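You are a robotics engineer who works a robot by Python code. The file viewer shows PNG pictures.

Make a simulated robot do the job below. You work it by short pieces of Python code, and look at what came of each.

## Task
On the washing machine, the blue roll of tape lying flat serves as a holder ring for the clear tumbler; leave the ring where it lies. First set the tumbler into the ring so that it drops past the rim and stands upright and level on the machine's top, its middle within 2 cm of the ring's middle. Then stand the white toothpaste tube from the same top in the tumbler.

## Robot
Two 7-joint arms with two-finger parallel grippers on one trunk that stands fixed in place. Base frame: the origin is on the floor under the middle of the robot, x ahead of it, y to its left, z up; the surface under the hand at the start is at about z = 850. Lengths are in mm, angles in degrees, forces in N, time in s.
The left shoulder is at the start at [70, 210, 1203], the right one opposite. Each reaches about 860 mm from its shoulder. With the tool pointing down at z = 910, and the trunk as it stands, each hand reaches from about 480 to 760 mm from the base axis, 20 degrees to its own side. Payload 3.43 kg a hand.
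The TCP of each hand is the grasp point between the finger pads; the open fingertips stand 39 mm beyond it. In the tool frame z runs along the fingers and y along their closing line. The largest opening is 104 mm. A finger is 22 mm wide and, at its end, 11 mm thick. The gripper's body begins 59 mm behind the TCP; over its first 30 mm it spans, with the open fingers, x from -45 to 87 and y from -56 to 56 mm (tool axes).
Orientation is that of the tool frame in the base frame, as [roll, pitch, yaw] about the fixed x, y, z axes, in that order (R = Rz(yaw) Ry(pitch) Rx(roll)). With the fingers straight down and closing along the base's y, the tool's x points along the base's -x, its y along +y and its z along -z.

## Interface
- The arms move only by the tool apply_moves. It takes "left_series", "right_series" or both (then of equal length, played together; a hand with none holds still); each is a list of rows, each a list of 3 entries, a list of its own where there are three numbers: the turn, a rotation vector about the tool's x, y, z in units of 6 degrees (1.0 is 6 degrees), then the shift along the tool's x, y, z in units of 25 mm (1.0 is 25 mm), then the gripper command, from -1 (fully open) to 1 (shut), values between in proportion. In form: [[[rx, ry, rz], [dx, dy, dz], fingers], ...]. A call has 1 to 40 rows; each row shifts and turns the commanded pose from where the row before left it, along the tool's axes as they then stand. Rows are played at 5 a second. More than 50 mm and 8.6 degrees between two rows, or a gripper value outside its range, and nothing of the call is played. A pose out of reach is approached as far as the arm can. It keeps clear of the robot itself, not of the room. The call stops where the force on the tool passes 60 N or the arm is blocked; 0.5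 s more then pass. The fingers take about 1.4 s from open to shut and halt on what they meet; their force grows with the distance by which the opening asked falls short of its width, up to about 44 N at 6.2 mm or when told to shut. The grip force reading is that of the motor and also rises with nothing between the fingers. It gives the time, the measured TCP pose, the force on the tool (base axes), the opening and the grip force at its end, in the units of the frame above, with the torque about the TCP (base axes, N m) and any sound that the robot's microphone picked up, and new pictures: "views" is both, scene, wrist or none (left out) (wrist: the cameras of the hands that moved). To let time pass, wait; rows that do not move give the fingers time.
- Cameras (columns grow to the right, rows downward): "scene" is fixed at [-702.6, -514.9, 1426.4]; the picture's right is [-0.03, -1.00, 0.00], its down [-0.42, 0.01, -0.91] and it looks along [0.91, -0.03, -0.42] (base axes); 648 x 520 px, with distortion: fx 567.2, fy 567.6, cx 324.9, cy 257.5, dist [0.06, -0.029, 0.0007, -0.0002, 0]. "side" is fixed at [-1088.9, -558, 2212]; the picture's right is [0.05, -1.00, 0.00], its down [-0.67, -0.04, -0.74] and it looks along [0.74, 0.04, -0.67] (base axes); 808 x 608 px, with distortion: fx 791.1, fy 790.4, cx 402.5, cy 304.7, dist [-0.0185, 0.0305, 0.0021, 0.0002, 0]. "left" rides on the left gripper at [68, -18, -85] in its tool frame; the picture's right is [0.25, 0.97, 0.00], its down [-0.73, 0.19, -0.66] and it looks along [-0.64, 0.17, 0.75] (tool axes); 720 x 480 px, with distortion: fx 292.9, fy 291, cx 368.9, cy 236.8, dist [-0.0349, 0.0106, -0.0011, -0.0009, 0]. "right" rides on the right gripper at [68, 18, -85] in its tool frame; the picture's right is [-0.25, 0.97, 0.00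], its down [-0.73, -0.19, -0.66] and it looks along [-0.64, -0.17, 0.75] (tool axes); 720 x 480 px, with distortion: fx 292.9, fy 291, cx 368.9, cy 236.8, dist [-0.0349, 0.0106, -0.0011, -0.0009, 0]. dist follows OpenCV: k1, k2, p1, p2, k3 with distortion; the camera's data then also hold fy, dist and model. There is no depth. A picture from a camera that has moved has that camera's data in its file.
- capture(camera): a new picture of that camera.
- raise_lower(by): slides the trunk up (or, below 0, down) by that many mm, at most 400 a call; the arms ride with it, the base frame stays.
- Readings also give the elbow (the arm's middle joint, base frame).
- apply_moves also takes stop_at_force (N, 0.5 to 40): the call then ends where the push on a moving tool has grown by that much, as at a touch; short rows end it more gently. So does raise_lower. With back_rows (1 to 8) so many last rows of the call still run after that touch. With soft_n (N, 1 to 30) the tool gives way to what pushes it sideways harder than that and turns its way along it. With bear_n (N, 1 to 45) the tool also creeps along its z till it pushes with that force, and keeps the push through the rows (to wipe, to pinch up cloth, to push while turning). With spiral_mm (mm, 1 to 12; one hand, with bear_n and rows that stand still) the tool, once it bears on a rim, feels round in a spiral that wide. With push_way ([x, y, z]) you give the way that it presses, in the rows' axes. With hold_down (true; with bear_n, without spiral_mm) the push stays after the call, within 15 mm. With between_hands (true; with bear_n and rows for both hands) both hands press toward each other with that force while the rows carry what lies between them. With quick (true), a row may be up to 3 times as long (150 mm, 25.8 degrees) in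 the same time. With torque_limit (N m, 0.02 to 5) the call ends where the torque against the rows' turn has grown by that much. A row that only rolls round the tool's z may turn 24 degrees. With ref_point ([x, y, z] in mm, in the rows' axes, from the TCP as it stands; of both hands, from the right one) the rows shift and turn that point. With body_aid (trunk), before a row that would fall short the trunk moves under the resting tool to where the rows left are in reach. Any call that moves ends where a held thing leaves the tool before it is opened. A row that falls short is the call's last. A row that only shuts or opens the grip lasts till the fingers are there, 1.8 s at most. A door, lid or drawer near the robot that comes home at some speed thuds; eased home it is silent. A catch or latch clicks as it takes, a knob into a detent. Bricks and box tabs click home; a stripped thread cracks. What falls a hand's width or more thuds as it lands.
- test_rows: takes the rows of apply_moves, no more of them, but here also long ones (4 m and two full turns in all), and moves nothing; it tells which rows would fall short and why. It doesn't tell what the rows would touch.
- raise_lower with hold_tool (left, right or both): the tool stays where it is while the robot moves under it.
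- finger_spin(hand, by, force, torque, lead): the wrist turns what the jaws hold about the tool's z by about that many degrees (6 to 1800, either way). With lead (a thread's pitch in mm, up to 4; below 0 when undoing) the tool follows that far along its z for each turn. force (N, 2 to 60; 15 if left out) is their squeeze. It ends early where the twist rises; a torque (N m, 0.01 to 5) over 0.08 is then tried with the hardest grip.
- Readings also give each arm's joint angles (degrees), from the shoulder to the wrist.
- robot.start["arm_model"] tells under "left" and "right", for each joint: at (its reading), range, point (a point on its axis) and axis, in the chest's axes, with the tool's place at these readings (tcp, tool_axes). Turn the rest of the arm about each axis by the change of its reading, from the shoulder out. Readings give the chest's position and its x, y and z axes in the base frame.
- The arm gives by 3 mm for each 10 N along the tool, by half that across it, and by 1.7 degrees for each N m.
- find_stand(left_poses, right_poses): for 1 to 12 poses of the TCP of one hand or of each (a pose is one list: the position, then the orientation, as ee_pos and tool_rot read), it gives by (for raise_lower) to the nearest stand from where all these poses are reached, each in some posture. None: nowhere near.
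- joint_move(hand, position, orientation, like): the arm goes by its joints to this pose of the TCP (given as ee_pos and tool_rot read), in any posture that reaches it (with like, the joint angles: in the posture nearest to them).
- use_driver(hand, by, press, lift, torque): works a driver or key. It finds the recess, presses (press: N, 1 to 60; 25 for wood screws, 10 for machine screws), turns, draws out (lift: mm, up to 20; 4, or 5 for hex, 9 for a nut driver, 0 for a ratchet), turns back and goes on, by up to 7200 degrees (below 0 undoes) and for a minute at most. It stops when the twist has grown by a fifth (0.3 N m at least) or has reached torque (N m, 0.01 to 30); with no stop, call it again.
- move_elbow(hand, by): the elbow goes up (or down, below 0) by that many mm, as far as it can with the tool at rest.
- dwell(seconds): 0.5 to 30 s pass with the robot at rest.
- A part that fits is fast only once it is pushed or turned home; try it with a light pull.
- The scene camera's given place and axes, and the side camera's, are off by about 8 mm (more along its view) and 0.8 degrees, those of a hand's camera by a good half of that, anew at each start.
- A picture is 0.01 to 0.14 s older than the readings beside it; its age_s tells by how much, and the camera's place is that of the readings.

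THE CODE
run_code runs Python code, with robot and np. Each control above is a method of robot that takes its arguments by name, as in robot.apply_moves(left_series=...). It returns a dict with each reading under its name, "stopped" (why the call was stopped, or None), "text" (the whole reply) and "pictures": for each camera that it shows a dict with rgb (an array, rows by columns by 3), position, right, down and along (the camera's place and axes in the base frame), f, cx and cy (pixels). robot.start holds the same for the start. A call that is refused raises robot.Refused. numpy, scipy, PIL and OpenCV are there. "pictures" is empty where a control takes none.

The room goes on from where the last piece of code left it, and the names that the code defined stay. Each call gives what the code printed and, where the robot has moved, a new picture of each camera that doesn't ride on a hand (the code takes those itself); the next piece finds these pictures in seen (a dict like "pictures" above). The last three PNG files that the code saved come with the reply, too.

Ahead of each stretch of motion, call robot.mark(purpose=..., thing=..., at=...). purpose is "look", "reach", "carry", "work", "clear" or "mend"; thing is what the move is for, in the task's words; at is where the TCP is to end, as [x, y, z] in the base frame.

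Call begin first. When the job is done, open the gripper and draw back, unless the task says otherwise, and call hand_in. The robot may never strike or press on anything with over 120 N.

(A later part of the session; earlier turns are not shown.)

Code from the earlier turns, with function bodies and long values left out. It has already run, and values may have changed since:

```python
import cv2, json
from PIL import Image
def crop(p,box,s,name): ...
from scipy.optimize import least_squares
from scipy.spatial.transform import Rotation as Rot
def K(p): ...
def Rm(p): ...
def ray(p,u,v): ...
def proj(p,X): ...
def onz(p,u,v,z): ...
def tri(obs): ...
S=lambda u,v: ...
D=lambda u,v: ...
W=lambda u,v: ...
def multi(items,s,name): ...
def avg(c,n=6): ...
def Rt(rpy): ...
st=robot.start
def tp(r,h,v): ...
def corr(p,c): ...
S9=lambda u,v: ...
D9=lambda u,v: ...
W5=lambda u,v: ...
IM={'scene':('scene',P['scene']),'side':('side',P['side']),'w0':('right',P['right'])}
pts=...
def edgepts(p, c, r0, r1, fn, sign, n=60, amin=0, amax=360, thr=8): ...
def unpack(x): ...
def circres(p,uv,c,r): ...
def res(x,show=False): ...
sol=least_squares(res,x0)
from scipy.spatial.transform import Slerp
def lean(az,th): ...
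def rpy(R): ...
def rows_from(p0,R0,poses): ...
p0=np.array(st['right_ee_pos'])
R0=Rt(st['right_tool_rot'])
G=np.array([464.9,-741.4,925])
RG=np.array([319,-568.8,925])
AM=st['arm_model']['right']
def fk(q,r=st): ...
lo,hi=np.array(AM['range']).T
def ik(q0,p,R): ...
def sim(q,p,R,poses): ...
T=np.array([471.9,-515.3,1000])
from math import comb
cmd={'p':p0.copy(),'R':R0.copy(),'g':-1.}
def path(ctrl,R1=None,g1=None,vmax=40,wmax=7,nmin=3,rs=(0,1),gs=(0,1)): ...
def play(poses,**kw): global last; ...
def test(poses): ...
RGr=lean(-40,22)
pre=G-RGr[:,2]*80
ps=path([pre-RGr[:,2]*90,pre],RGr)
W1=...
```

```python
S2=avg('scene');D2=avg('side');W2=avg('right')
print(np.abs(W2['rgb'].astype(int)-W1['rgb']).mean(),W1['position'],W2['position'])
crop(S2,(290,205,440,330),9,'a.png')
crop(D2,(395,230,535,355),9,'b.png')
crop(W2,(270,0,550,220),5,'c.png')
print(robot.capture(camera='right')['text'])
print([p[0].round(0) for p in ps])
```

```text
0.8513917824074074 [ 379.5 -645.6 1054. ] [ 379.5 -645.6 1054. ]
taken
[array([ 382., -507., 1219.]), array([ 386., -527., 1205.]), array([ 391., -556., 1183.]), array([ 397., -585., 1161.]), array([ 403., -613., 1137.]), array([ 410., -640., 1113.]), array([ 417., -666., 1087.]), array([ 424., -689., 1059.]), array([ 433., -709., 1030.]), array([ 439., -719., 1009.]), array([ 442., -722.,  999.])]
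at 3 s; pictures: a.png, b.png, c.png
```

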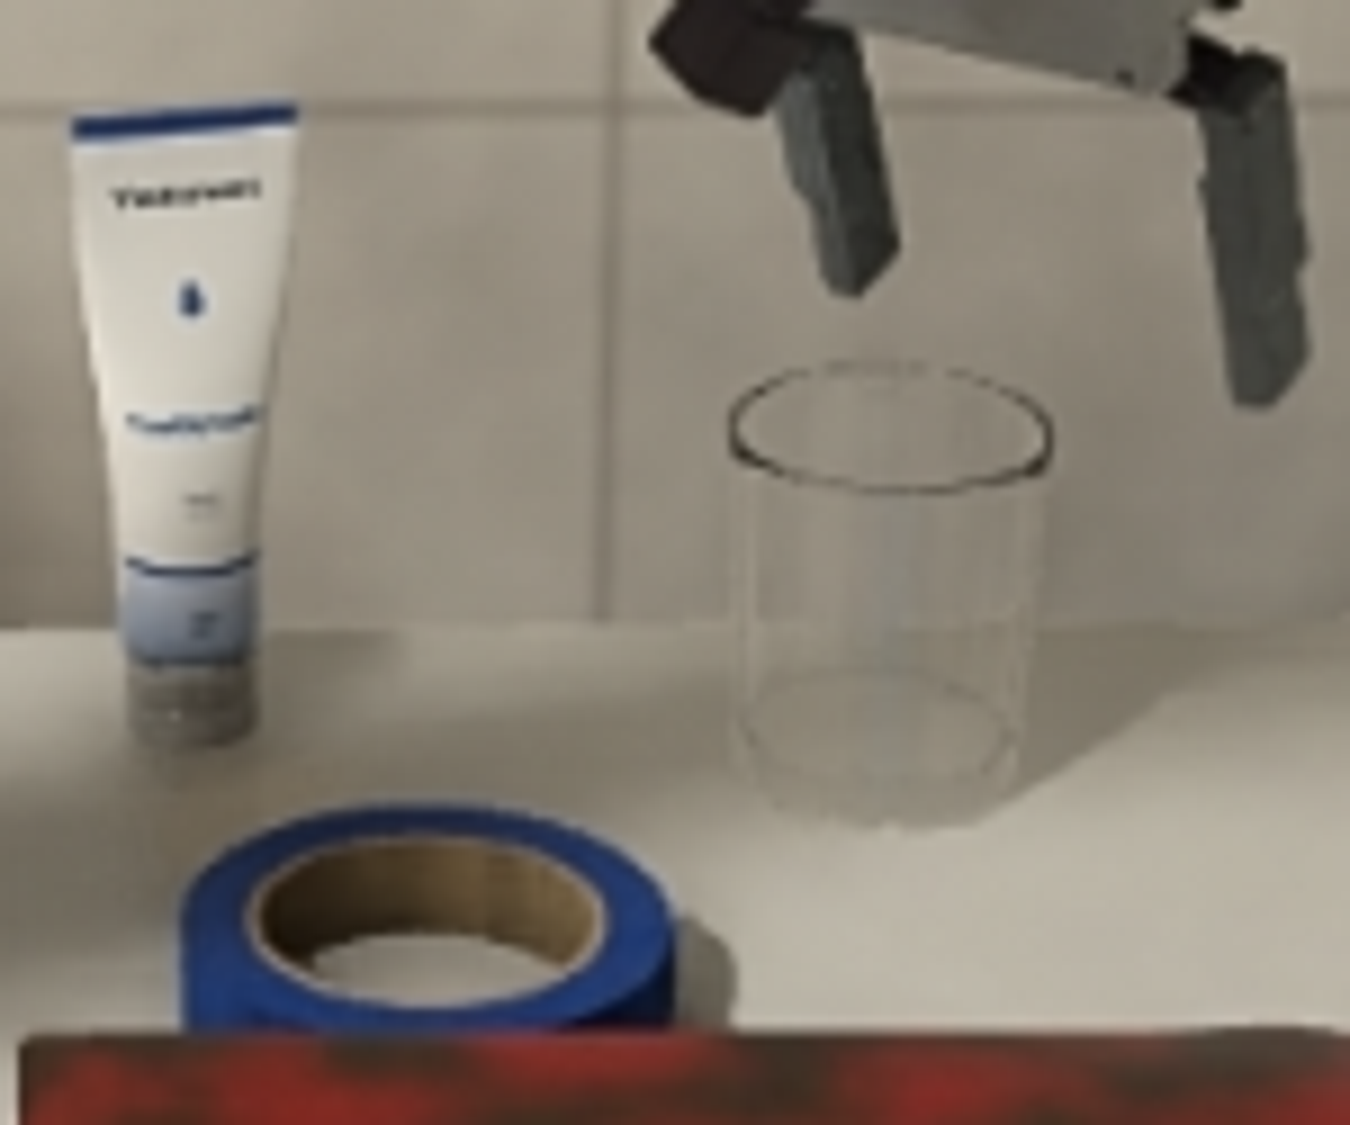

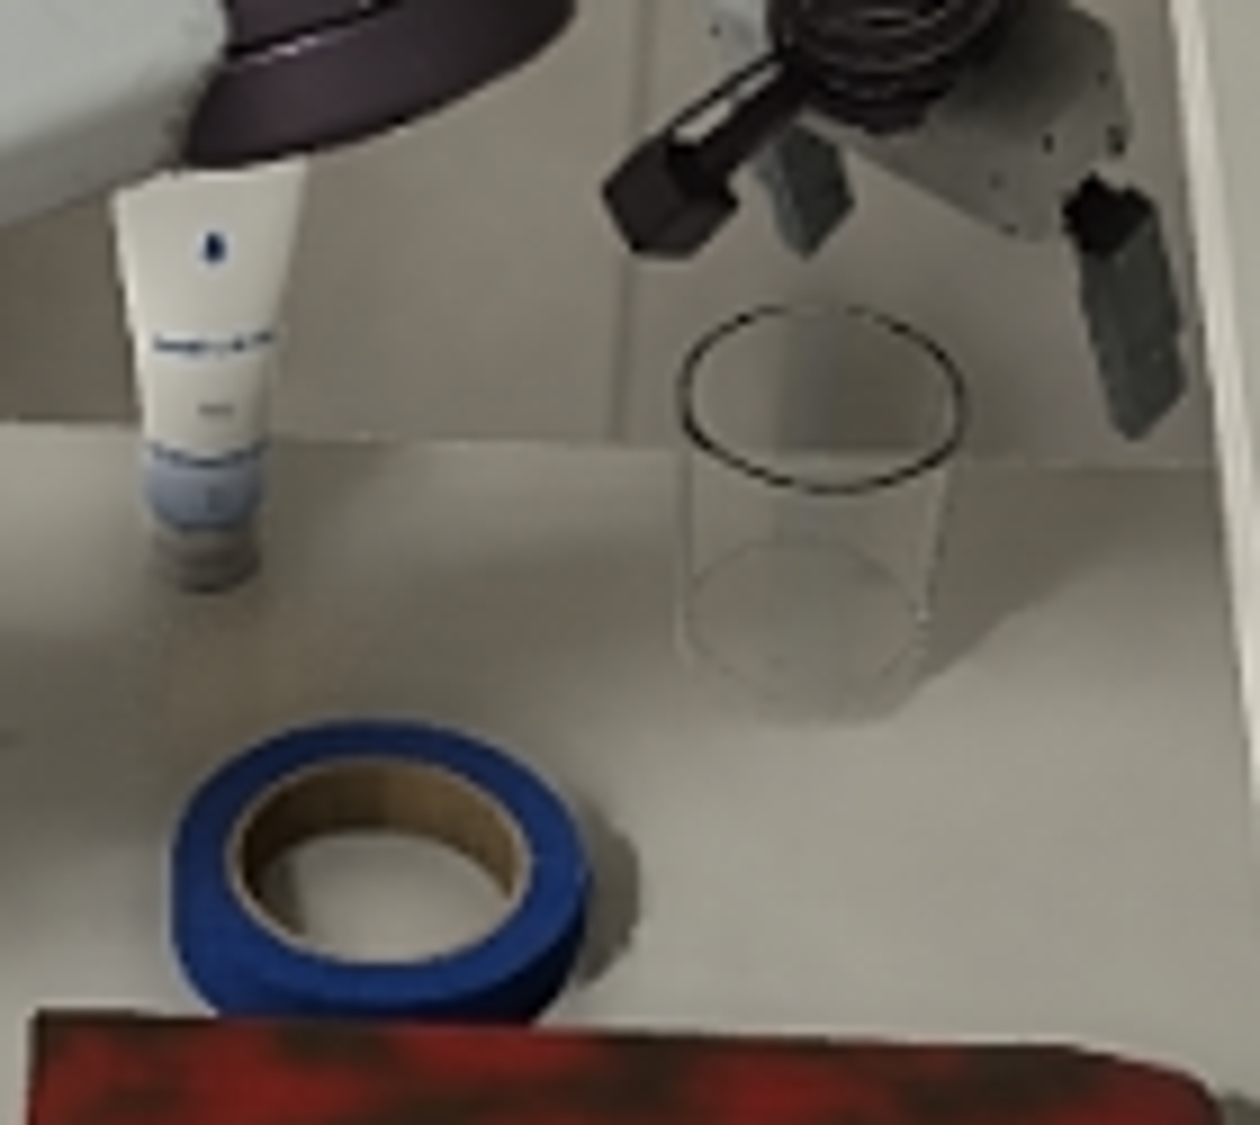

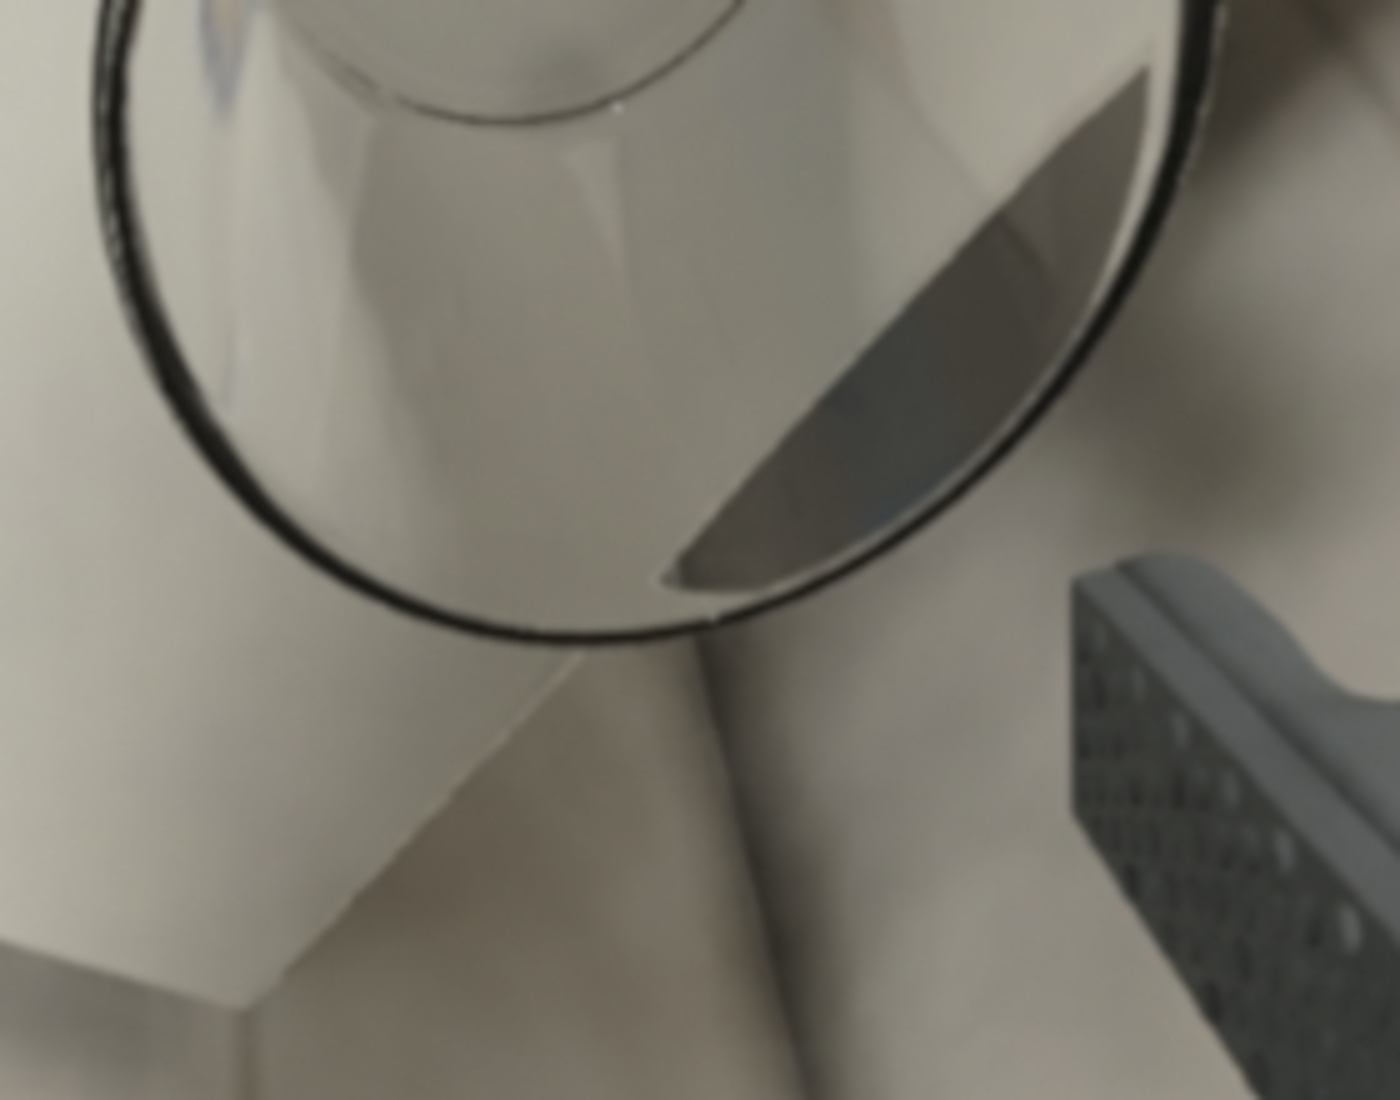

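```python
V5=lambda u,v:(270+u/5-.5,v/5-.5)
IM['w1']=('right',W2)
pts['t_cR'].append(('w1',V5(243,1011)))
rim2=[('scene',[S9(*a) for a in [(733,435),(750,400),(790,378),(890,367),(960,373),(1020,400),(1049,440),(1030,470),(975,486),(900,491),(820,483),(760,463)]]),
('side',[D9(*a) for a in [(685,395),(700,352),(745,320),(820,305),(890,320),(940,356),(961,405),(945,450),(900,481),(835,490),(770,479),(715,447)]]),
('w1',[V5(*a) for a in [(118,10),(109,110),(122,240),(175,382),(260,503),(370,591),(480,630),(590,640),(720,619),(870,555),(1000,452),(1100,322),(1170,170),(1201,20)]])]
flo=[('w1',[V5(*a) for a in [(340,72),(420,108),(510,123),(580,115),(660,83),(735,10)]]),('scene',[S9(*a) for a in [(745,730),(800,684),(880,674),(970,692),(1013,740)]]),('side',[D9(*a) for a in [(690,610),(725,558),(800,537),(880,560),(922,620)]])]
base=[('scene',[S9(*a) for a in [(735,765),(790,810),(880,829),(970,815),(1020,770)]]),('side',[D9(*a) for a in [(677,630),(720,700),(810,726),(890,706),(928,645)]])]
n0=len(sol.x)
def res2(x,show=False):
    a=res(x[:n0],show);C,g,X=unpack(x[:n0]);Q={k:corr(p,C[c]) for k,(c,p) in IM.items()};e=x[n0:]
    o=[circres(Q[im],uv,np.array([e[0],e[1],g['gz']]),g['gr'])/.6 for im,uv in rim2]
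    o+=[circres(Q[im],uv,np.array([e[0],e[1],e[2]]),e[3])/1.2 for im,uv in flo]
    o+=[circres(Q[im],uv,np.array([e[0],e[1],g['zt']+.5]),e[4])/1.5 for im,uv in base]
    if show:[print(v.round(1)) for v in o]
    return np.r_[a,np.concatenate(o)]
sol2=least_squares(res2,np.r_[sol.x,445,-690,858,33,35.5]);res2(sol2.x,True)
C,g,X=unpack(sol2.x[:n0]);print(C);print({k:round(float(v),1) for k,v in g.items()});print(X);print(sol2.x[n0:])
```

```text
prior [ 0.3 -0.9 -0.6 -0.9  0.1 -0.  -0.1 -0.5 -0.2  0.5 -0.1 -0.1  0.3  0.5  1.3 -0.2 -0.9 -0.6 -0.9 -1.1 -0.3]
known [-0.1 -0.1  0.1 -0.1 -0.4 -0.6  0.2  0.6 -0.3 -0.6 -0.  -0.4 -0.4 -0.3]
pads [ 0.  -0.7 -0.3  0.2 -0.1 -0.5  0.6 -0.  -0.7 -0.2 -0.5 -0.1 -0.1  0.6  0.4 -0.1]
cl [-0.5  0.1  0.2  0.3 -0.1  0.1]
cr [ 0.  -0.3 -0.1  0.  -0.  -0. ]
drop [-0.  -0.2  0.4  0.2  0.2 -0. ]
t_s1 [ 0.1  0.5 -0.  -0.   0.1  0.1  0.1]
t_s2 [ 1.2  0.1  0.3  0.4  0.9 -0.1  0.1]
t_cR [-0.4 -0.6 -0.6  0.1  0.1 -0.2 -0.4]
t_cL [ 1.  -0.1  0.2 -1.1  0.6 -0.6 -0.5]
lev [0.1]
rimscene [ 0.2  0.4 -0.1 -0.2 -0.4  0.  -0.5 -0.5  0.3  0.8  0.7 -0.1 -0.3]
rimside [ 0.1  0.5 -0.1 -0.6 -1.2 -0.3  0.  -0.1 -0.1  0.1 -0.3 -0.2 -0.1]
rimw0 [ 0.8  0.5 -0.5 -1.1 -0.5  0.2  0.4 -0.5 -0.2 -0.1 -0.2]
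corescene [ 0.2  0.3  0.3  0.5  0.4  0.5  0.5  0.2  0.  -0.2 -0.1  0.7]
coreside [-0.2  0.2  0.   0.1  0.1  0.3  0.3  0.2  0.2  0.2  0.3  0. ]
corew0 [-0.  -1.3 -0.8 -0.3 -0.1  0.2  0.1 -0.1  0.   0.1]
outerscene [ 0.3 -0.  -0.4 -0.2 -0.3  0.1  0.3]
outerside [-0.   0.3  0.1  0.  -0.1  0.1 -0.3]
outerw0 [ 1.2 -0.4 -0.7  0.1  0.1  0.5  0.7  0.1 -1.  -0.8]
[-0.2  0.5 -0.1 -0.2 -0.7  0.3  0.4 -0.4  0.2  0.5  0.1 -0.3]
[ 0.1  0.2  0.  -0.5 -0.3  0.4  0.7 -0.1 -0.7 -0.5 -0.3  0.1]
[-0.8 -0.5  0.2  1.8  1.3 -0.8 -0.8 -0.6  0.1 -0.3 -0.3  0.1  0.2  0.6]
[-0.7  0.6  0.7  0.2 -0.7  0.1]
[ 0.1  0.3  0.  -0.2 -0.2]
[ 0.3  0.  -0.4 -0.3 -0.1]
[ 0.1 -0.  -0.2  0.   0. ]
[ 0.1 -0.  -0.1 -0.1  0. ]
{'scene': array([ 2.46, -7.33, -8.18, -0.7 ,  0.07, -0.03]), 'side': array([-1.11, -3.91, -2.77,  0.41, -0.07, -0.05]), 'right': array([ 1.2 ,  2.18, 10.64, -0.08, -0.42, -0.28])}
{'pw': 10.4, 'pt': 38.2, 'pb': -30.2, 'zt': 847.9, 'gx': 464.8, 'gy': -741.8, 'gz': 939.5, 'gr': 39.0, 'rx': 318.6, 'ry': -568.8, 'rz': 873.1, 'rc': 41.6, 'ro': 56.6}
{'cl': array([ 465.88, -487.26, 1013.56]), 'cr': array([ 478.05, -543.34, 1013.51]), 'drop': array([ 465.81, -516.63,  966.22]), 't_s1': array([ 426.71, -680.74,  847.96]), 't_s2': array([ 387.76, -463.38,  847.95]), 't_cR': array([ 526.89, -906.55,  847.32]), 't_cL': array([ 525.66, -360.16,  847.22])}
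[ 442.45 -688.23  856.39   33.47   36.26]
at 3 s; pictures: none, as the robot has not moved
```

```python
def rebase(r=None):
    r=r or last; cmd['p']=np.array(r['right_ee_pos']);cmd['R']=Rt(r['right_tool_rot'])
rebase()
G=np.array([442.5,-688.2,924.])
ps=path([[441,-687,1003],[441,-687,1003],G],RGr,vmax=20)
print([p[0].round(0) for p in ps])
if test(ps):
    robot.mark(purpose='reach',thing='clear tumbler',at=[float(v) for v in G])
    r2=play(ps)
    W3=avg('right');S3=avg('scene');D3=avg('side')
    crop(W3,(0,0,720,480),2,'a.png');crop(S3,(290,205,440,330),7,'b.png')
```

```text
[array([ 441., -713., 1001.]), array([ 441., -696.,  999.]), array([ 441., -689.,  984.]), array([ 442., -688.,  966.]), array([ 442., -688.,  948.]), array([ 442., -688.,  931.]), array([ 442., -688.,  924.])]
7 every row is in reach
clock: 5.1
right_ee_pos: [443.3, -689.1, 922.9]
right_tool_rot: [-179.7, 22.1, 139.9]
right_ft_force: [0.6, 0.1, 0.3]
right_moment: [0.01, 0.03, 0.01]
right_gripper_width: 104.0
right_gripper_force: 0.1
right_joint angles: [-39.0, 108.3, 7.2, 77.6, -43.5, 5.1, 134.5]
right_elbow: [164.3, -545.7, 1272.7]
right joints allow a turn about the tool's z of: [40.0, -360.0]
trunk travel left (down, up): [-697.0, 243.0]
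chest position: [5.1, -3.7, 1204.1]
chest axes: [[1.0, 0.0, -0.0033], [0.0, 1.0, 0.0031], [0.0033, -0.0031, 1.0]]
stopped None cmd [ 442.5 -688.2  924. ] [180.  22. 140.]
at 5 s; pictures: scene, side, a.png, b.png
```

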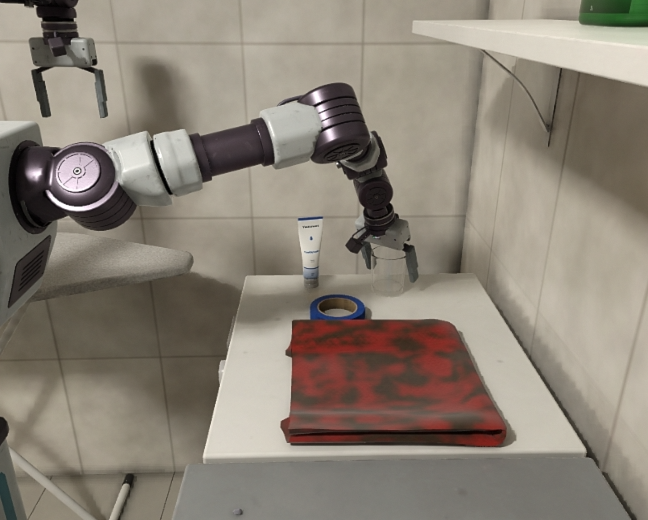

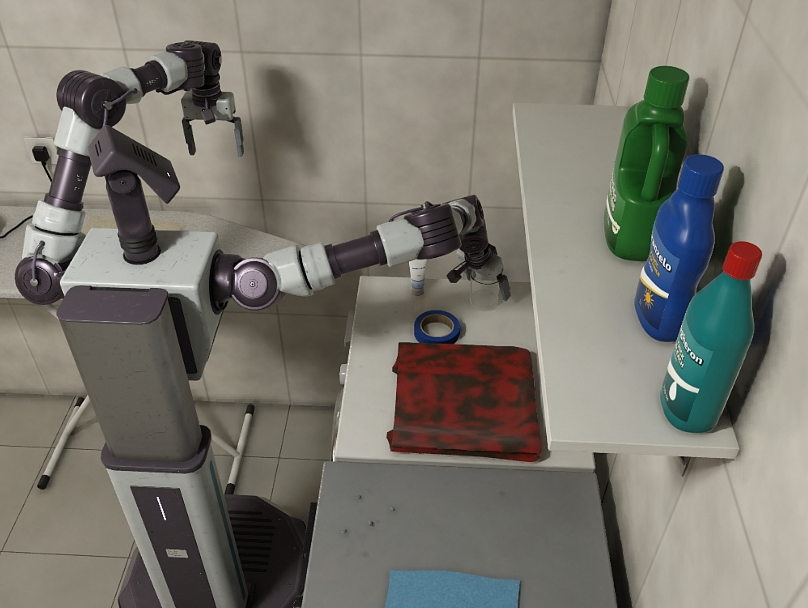

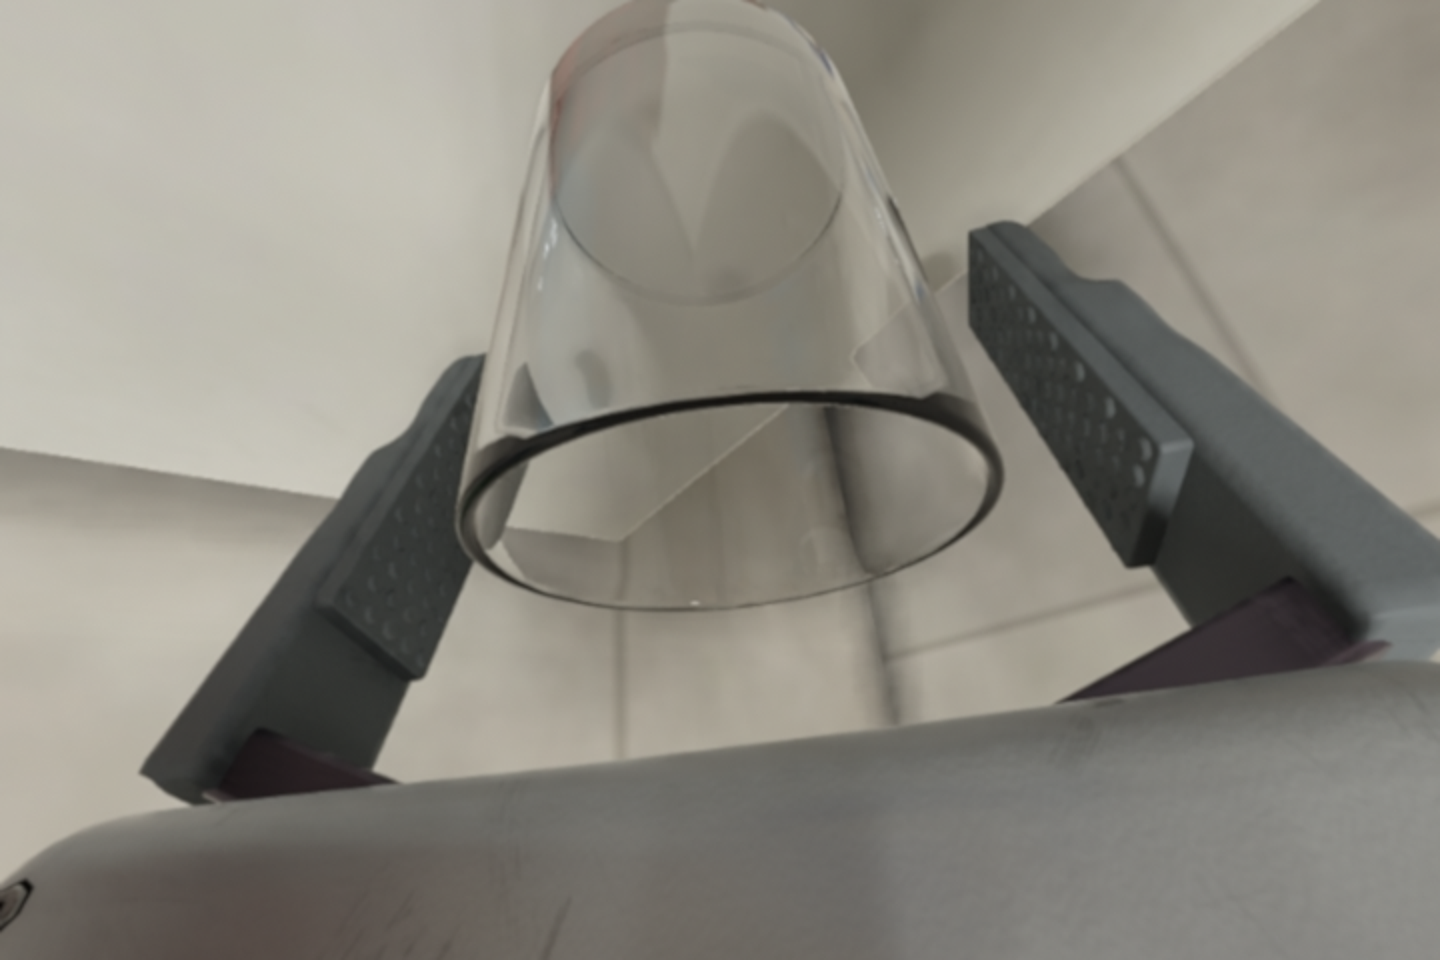

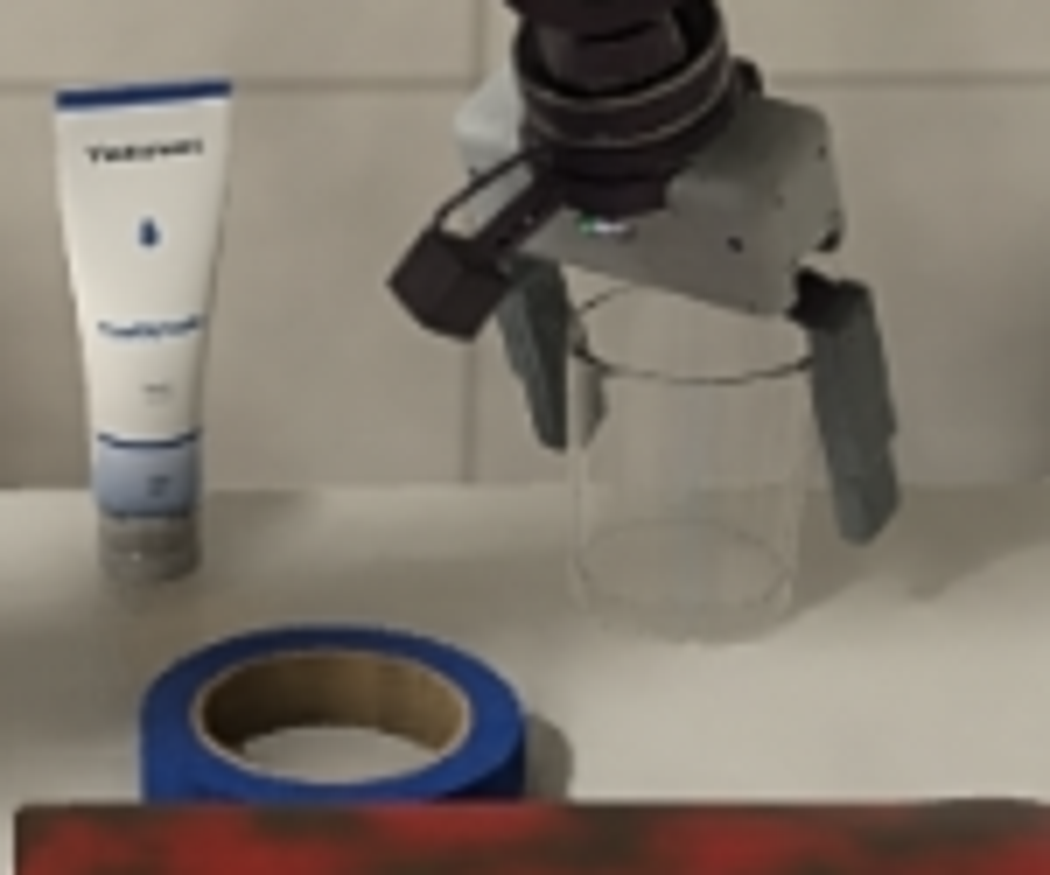

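```python
def overlay(p,cam,circles,box,s,name):
    q=corr(p,C[cam]);im=Image.fromarray(p['rgb']).crop(box);im=np.array(im.resize((im.width*s,im.height*s),Image.BICUBIC))
    a=np.linspace(0,2*np.pi,72,endpoint=False)
    for c,r,col in circles:
        Y=np.array(c)+r*np.c_[np.cos(a),np.sin(a),0*a]
        Y=Y[(Y-q['position'])@q['along']>5]
        if not len(Y):continue
        for u,v in (proj(q,Y)+.5-box[:2])*s:
            if abs(u)<5000 and abs(v)<5000: cv2.circle(im,(int(u),int(v)),1,col,-1)
    Image.fromarray(im).save(name)
def glass(x,y,dz=0): return [([x,y,939.5+dz],39,(255,0,0)),([x,y,856.4+dz],33.5,(255,0,0)),([x,y,848.4+dz],36.2,(255,255,0))]
overlay(W3,'right',glass(442.5,-688.2),(200,0,540,330),3,'a.png')
gq=1-2*75.5/104
r3=play([(cmd['p'],cmd['R'],gq)]*3)
W4=avg('right')
overlay(W4,'right',glass(442.5,-688.2),(200,0,540,330),3,'b.png')
```

```text
clock: 6.4
right_ee_pos: [443.3, -688.7, 923.0]
right_tool_rot: [-179.7, 22.3, 140.1]
right_ft_force: [1.4, -0.4, 1.2]
right_mean force: [0.24, -0.12, 0.54]
right_moment: [-0.08, 0.09, 0.04]
right_gripper_width: 79.3
right_gripper_force: 19.9
right_joint angles: [-38.7, 108.2, 7.2, 77.8, -43.5, 4.8, 134.4]
right_elbow: [164.4, -546.7, 1274.0]
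right joints allow a turn about the tool's z of: [40.0, -360.0]
trunk travel left (down, up): [-697.0, 243.0]
chest position: [5.0, -3.5, 1204.2]
chest axes: [[1.0, 0.0, -0.0033], [0.0, 1.0, 0.0029], [0.0033, -0.0029, 1.0]]
stopped None cmd [ 442.5 -688.2  924. ] [180.  22. 140.]
at 6 s; pictures: scene, side, a.png, b.png
```

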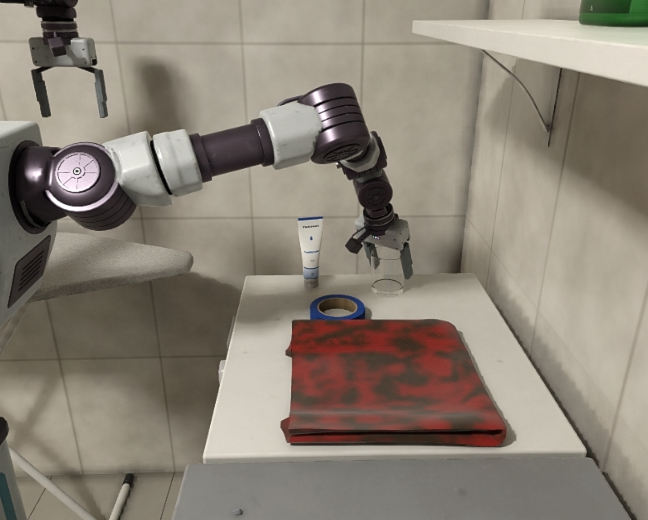

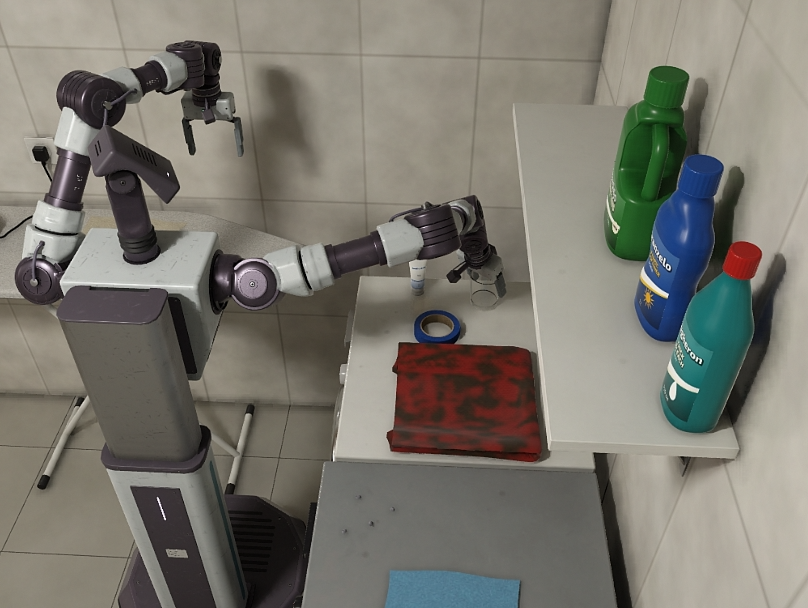

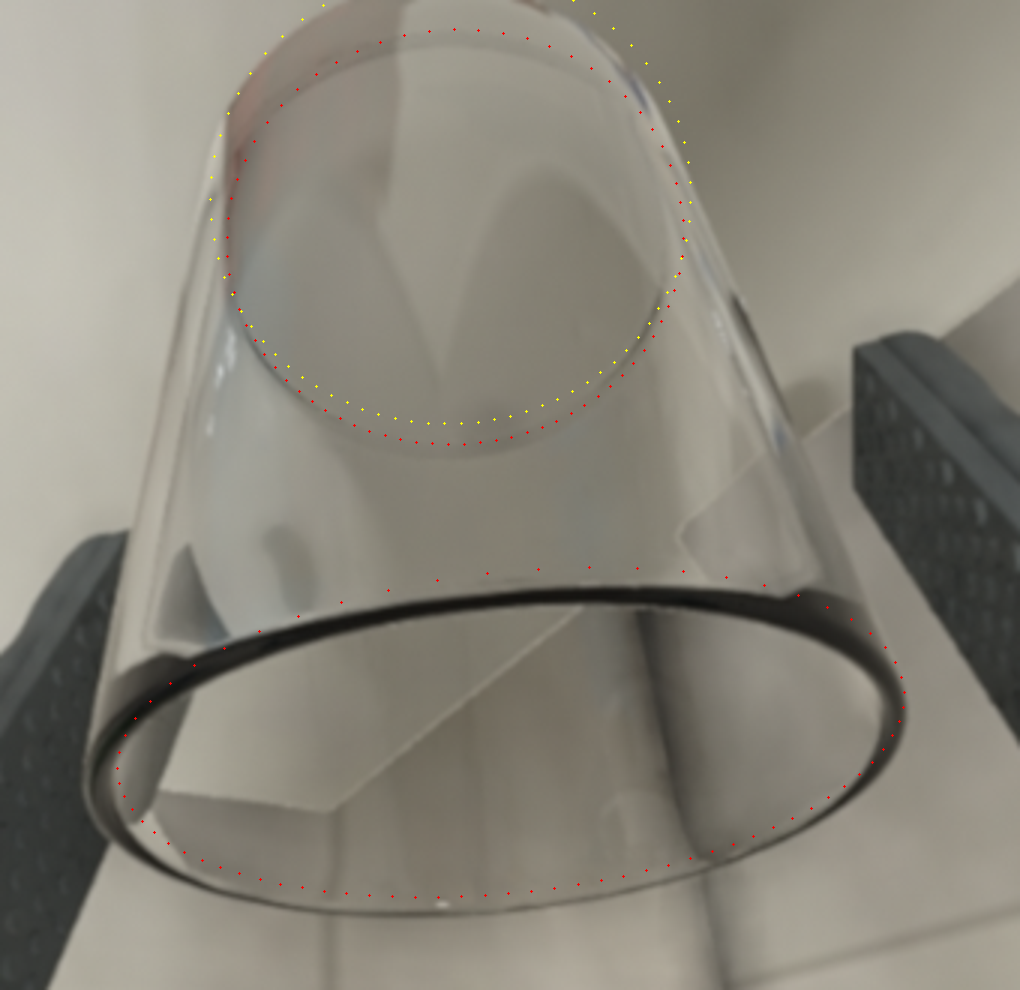

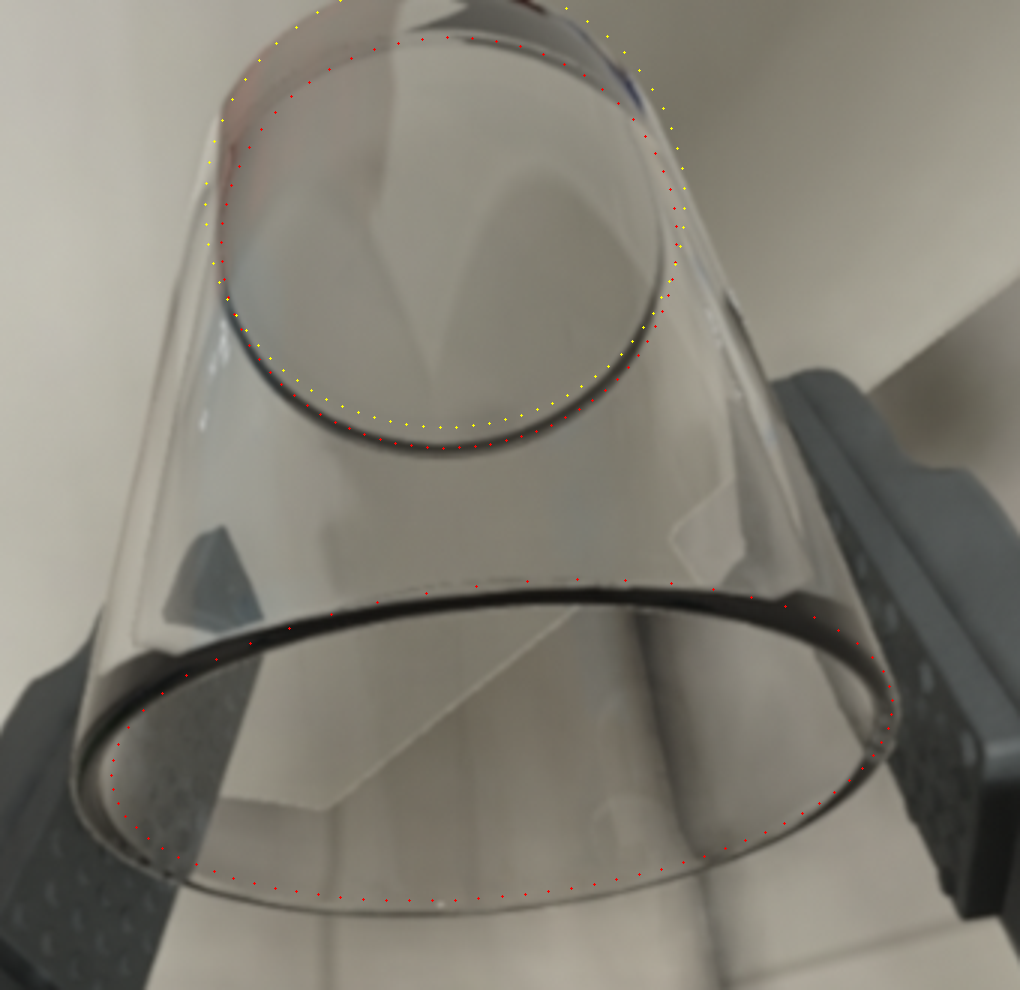

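```python
A=np.array([318.6,-568.8,960.])
ps=path([cmd['p']+[0,0,75],A+[25,-25,30],A],vmax=24)
print([p[0].round(0) for p in ps])
if test(ps):
    robot.mark(purpose='carry',thing='clear tumbler',at=[319.,-569.,923.])
    r4=play(ps)
    W5_=avg('right');S5=avg('scene');D5=avg('side')
    d=np.array(r4['right_ee_pos'])-r3['right_ee_pos']
    ring=[([g['rx'],g['ry'],g['rz']],g['rc'],(0,255,0)),([g['rx'],g['ry'],g['rz']],g['ro'],(0,255,0))]
    gl=glass(442.5+d[0],-688.2+d[1],d[2])
    overlay(W5_,'right',gl+ring,(180,0,560,330),4,'a.png')
    overlay(S5,'scene',gl+ring,(285,215,395,330),9,'b.png')
    overlay(D5,'side',gl+ring,(385,245,495,355),9,'c.png')
```

```text
[array([ 442., -688.,  931.]), array([ 439., -685.,  945.]), array([ 429., -675.,  963.]), array([ 414., -661.,  974.]), array([ 398., -646.,  980.]), array([ 381., -630.,  982.]), array([ 364., -613.,  981.]), array([ 348., -597.,  977.]), array([ 332., -582.,  971.]), array([ 322., -573.,  964.]), array([ 319., -569.,  960.])]
11 every row is in reach
clock: 9.5
right_ee_pos: [319.7, -569.1, 959.7]
right_tool_rot: [-179.9, 22.3, 139.9]
right_ft_force: [0.3, 0.0, -1.8]
right_moment: [0.02, -0.02, -0.02]
right_gripper_width: 79.3
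right_gripper_force: 19.8
right_joint angles: [21.8, 113.7, -44.8, 123.1, -50.2, -12.4, 151.3]
right_elbow: [42.7, -542.7, 1324.3]
right joints allow a turn about the tool's z of: [20.0, -330.0]
trunk travel left (down, up): [-697.0, 243.0]
chest position: [3.8, -2.9, 1202.0]
chest axes: [[1.0, 0.0, -0.0027], [0.0, 1.0, 0.0029], [0.0027, -0.0029, 1.0]]
stopped None cmd [ 318.6 -568.8  960. ] [180.  22. 140.]
at 10 s; pictures: scene, side, a.png, b.png, c.png
```

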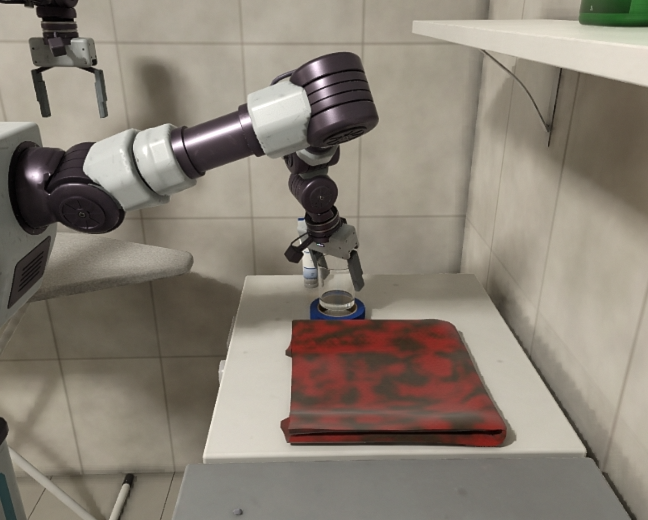

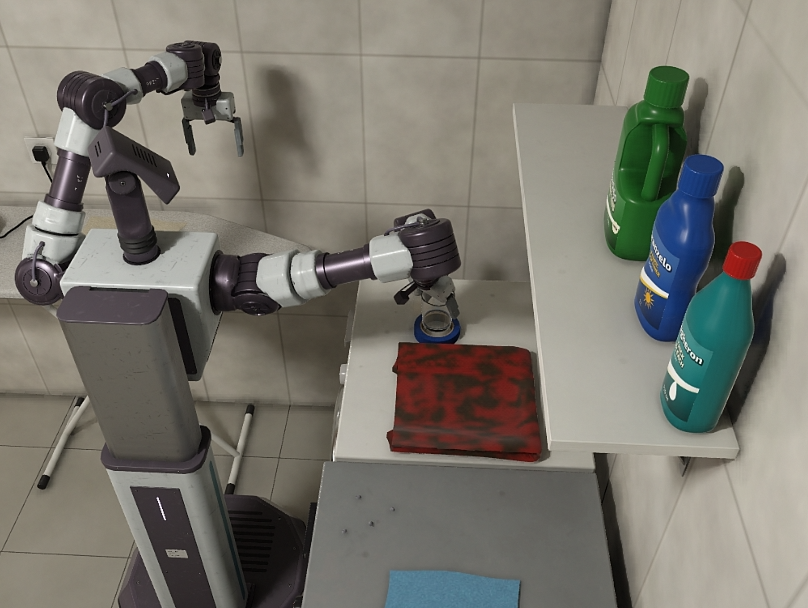

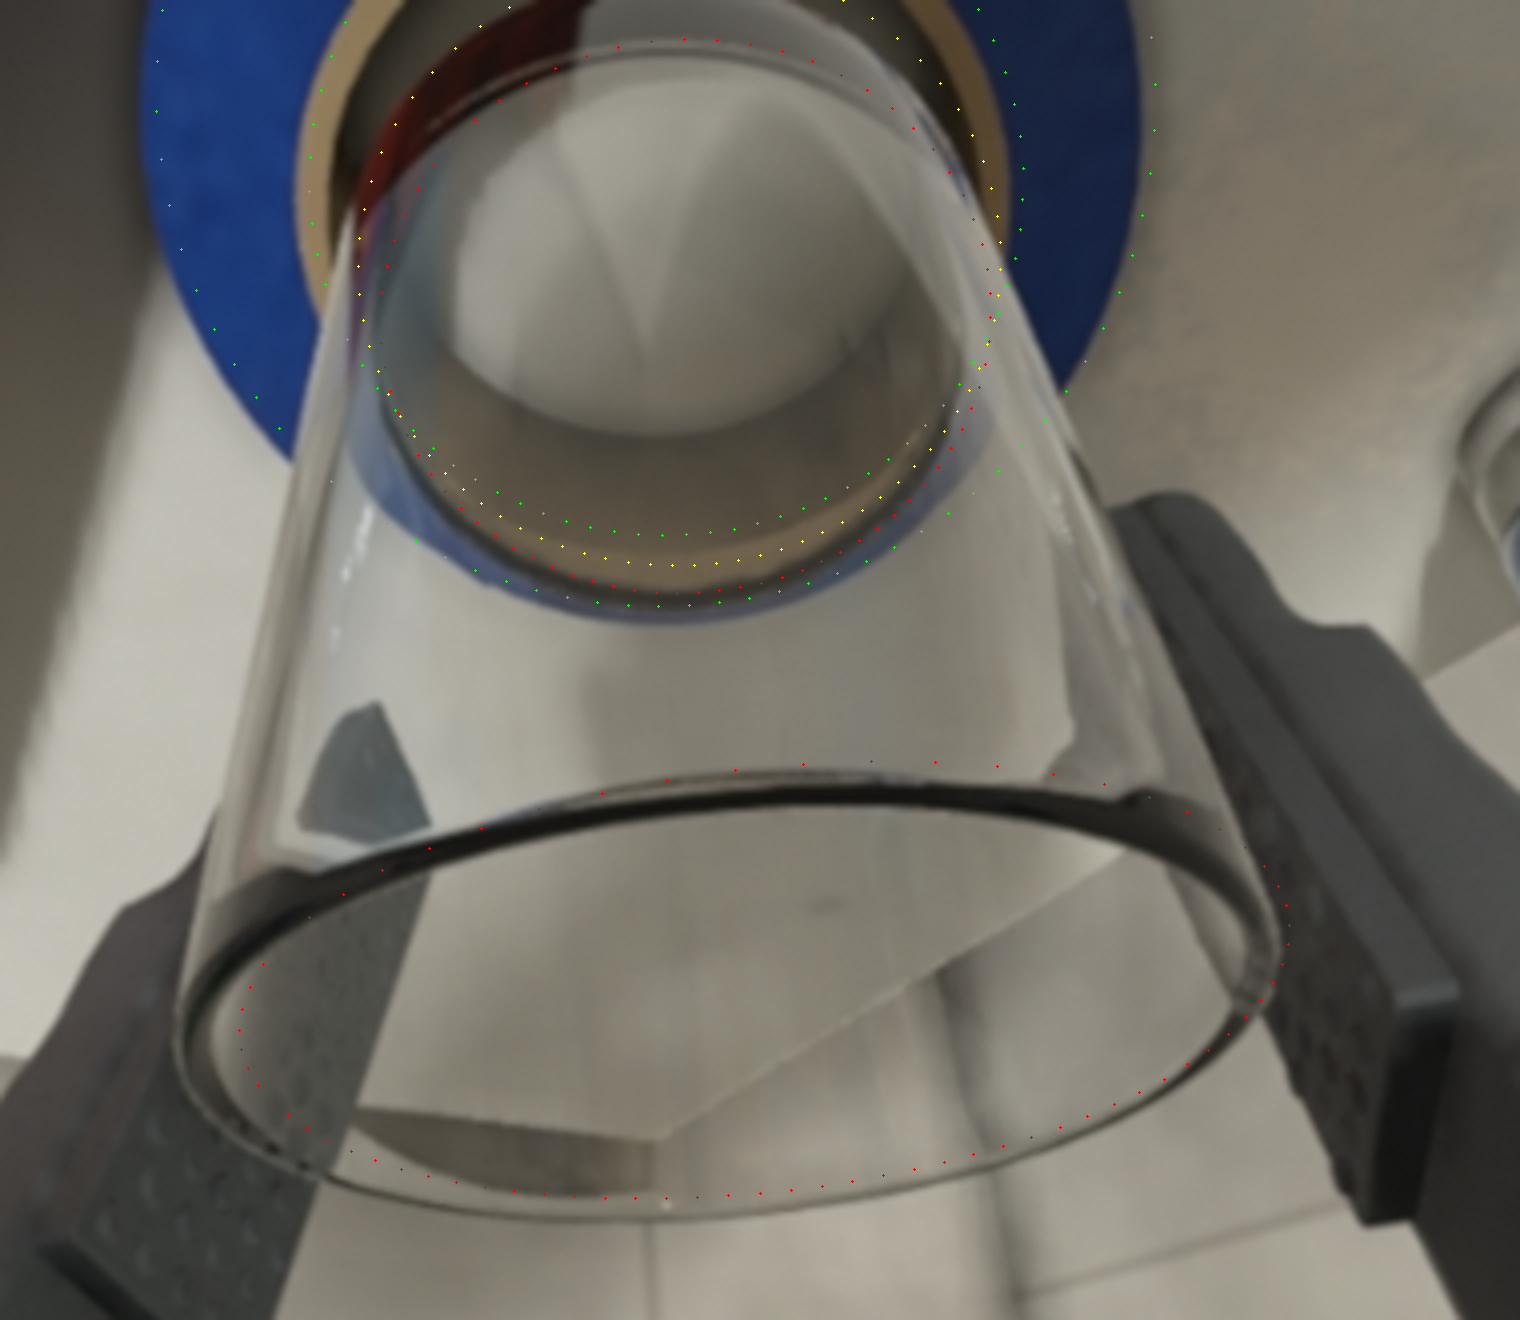

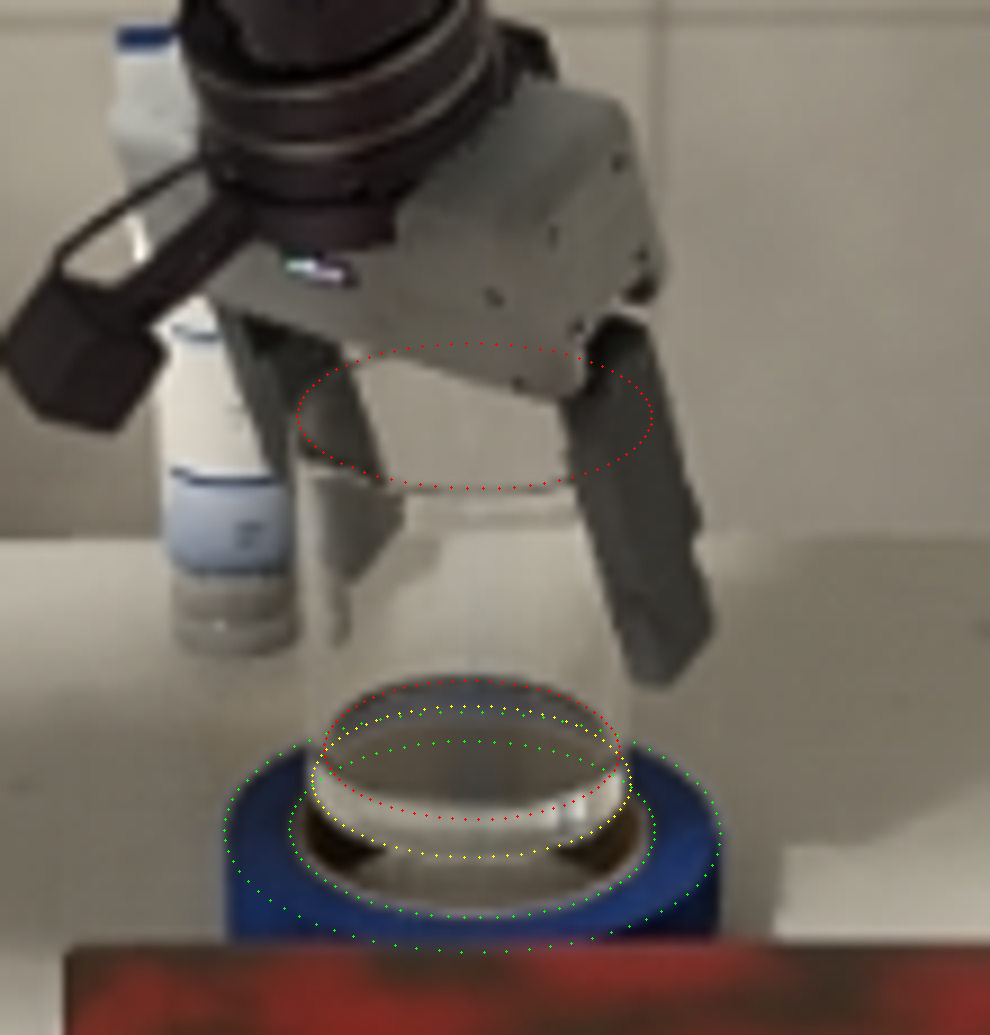

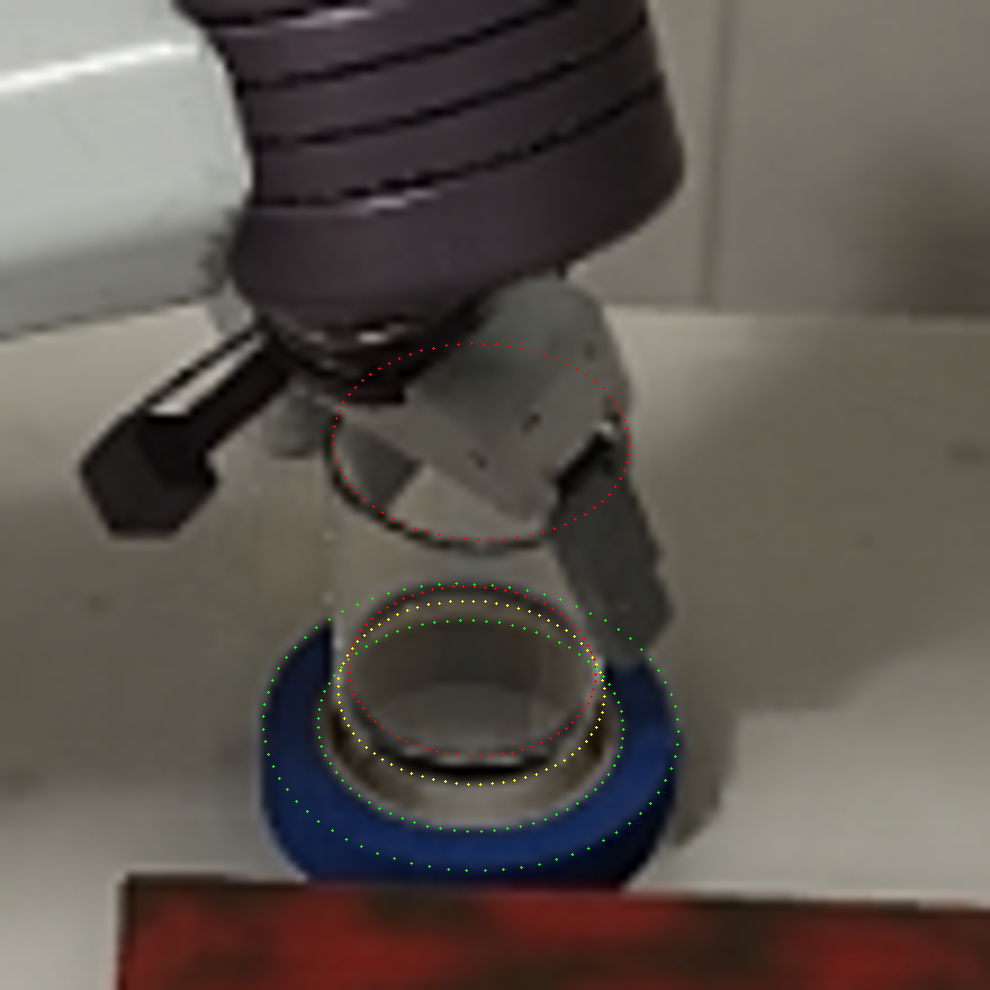

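```python
U=lambda u,v:(180+u/4-.5,v/4-.5)
q=corr(W5_,C['right'])
ro_=[U(*a) for a in [(146,10),(139,100),(147,210),(175,300),(225,390),(285,458),(1130,10),(1141,120),(1130,230),(1100,320),(1065,385)]]
rc_=[U(*a) for a in [(348,5),(312,90),(295,190),(302,270),(320,325),(958,5),(995,90),(1010,190),(1008,245)]]
ri_=[U(*a) for a in [(400,5),(355,70),(333,150),(330,230),(905,5),(950,80),(972,160)]]
gb_=[U(*a) for a in [(356,200),(385,135),(440,65),(500,20),(530,3),(790,5),(850,42),(900,92)]]
f=lambda x:np.r_[circres(q,ro_,x[:3],56.6),circres(q,rc_,x[:3],41.6),circres(q,ri_,x[:3],x[3])]
s=least_squares(f,[319,-569,873,38]);print(s.x,s.fun.round(1))
for z in (884.6,886,887.5):
    s=least_squares(lambda x:circres(q,gb_,np.array([x[0],x[1],z]),x[2]),[319,-569,36]);print(z,s.x,s.fun.round(1))
gr_=[U(*a) for a in [(174,1040),(200,1110),(300,1175),(450,1211),(600,1222),(800,1209),(1000,1168),(1150,1108),(1250,1030),(1281,950)]]
s=least_squares(lambda x:circres(q,gr_,x[:3],40.2),[319,-569,976]);print(s.x,s.fun.round(1))
crop(W5_,(240,0,450,100),7,'a.png')
```

```text
[ 317.38 -570.2   874.69   38.04] [ 0.3  0.3 -0.9 -1.  -0.6  0.4  0.3  0.4  0.1  0.2  0.4  0.5  1.1  0.4 -0.2 -0.2 -1.1 -0.5 -0.  -0.3  0.1 -0.7  0.1  0.3 -0.4  0.1  0.8]
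884.6 [ 317.08 -570.24   34.89] [-0.5  0.3  0.4  0.2 -0.3 -0.4 -0.1  0.4]
886 [ 316.49 -569.48   34.5 ] [-0.5  0.3  0.4  0.2 -0.3 -0.4 -0.1  0.4]
887.5 [ 315.85 -568.67   34.09] [-0.5  0.3  0.4  0.2 -0.3 -0.4 -0.1  0.4]
[ 316.64 -569.89  978.28] [-0.4  0.4  0.2  0.4  0.2  0.1 -0.5 -0.7 -0.2  0.4]
at 10 s; pictures: a.png
```

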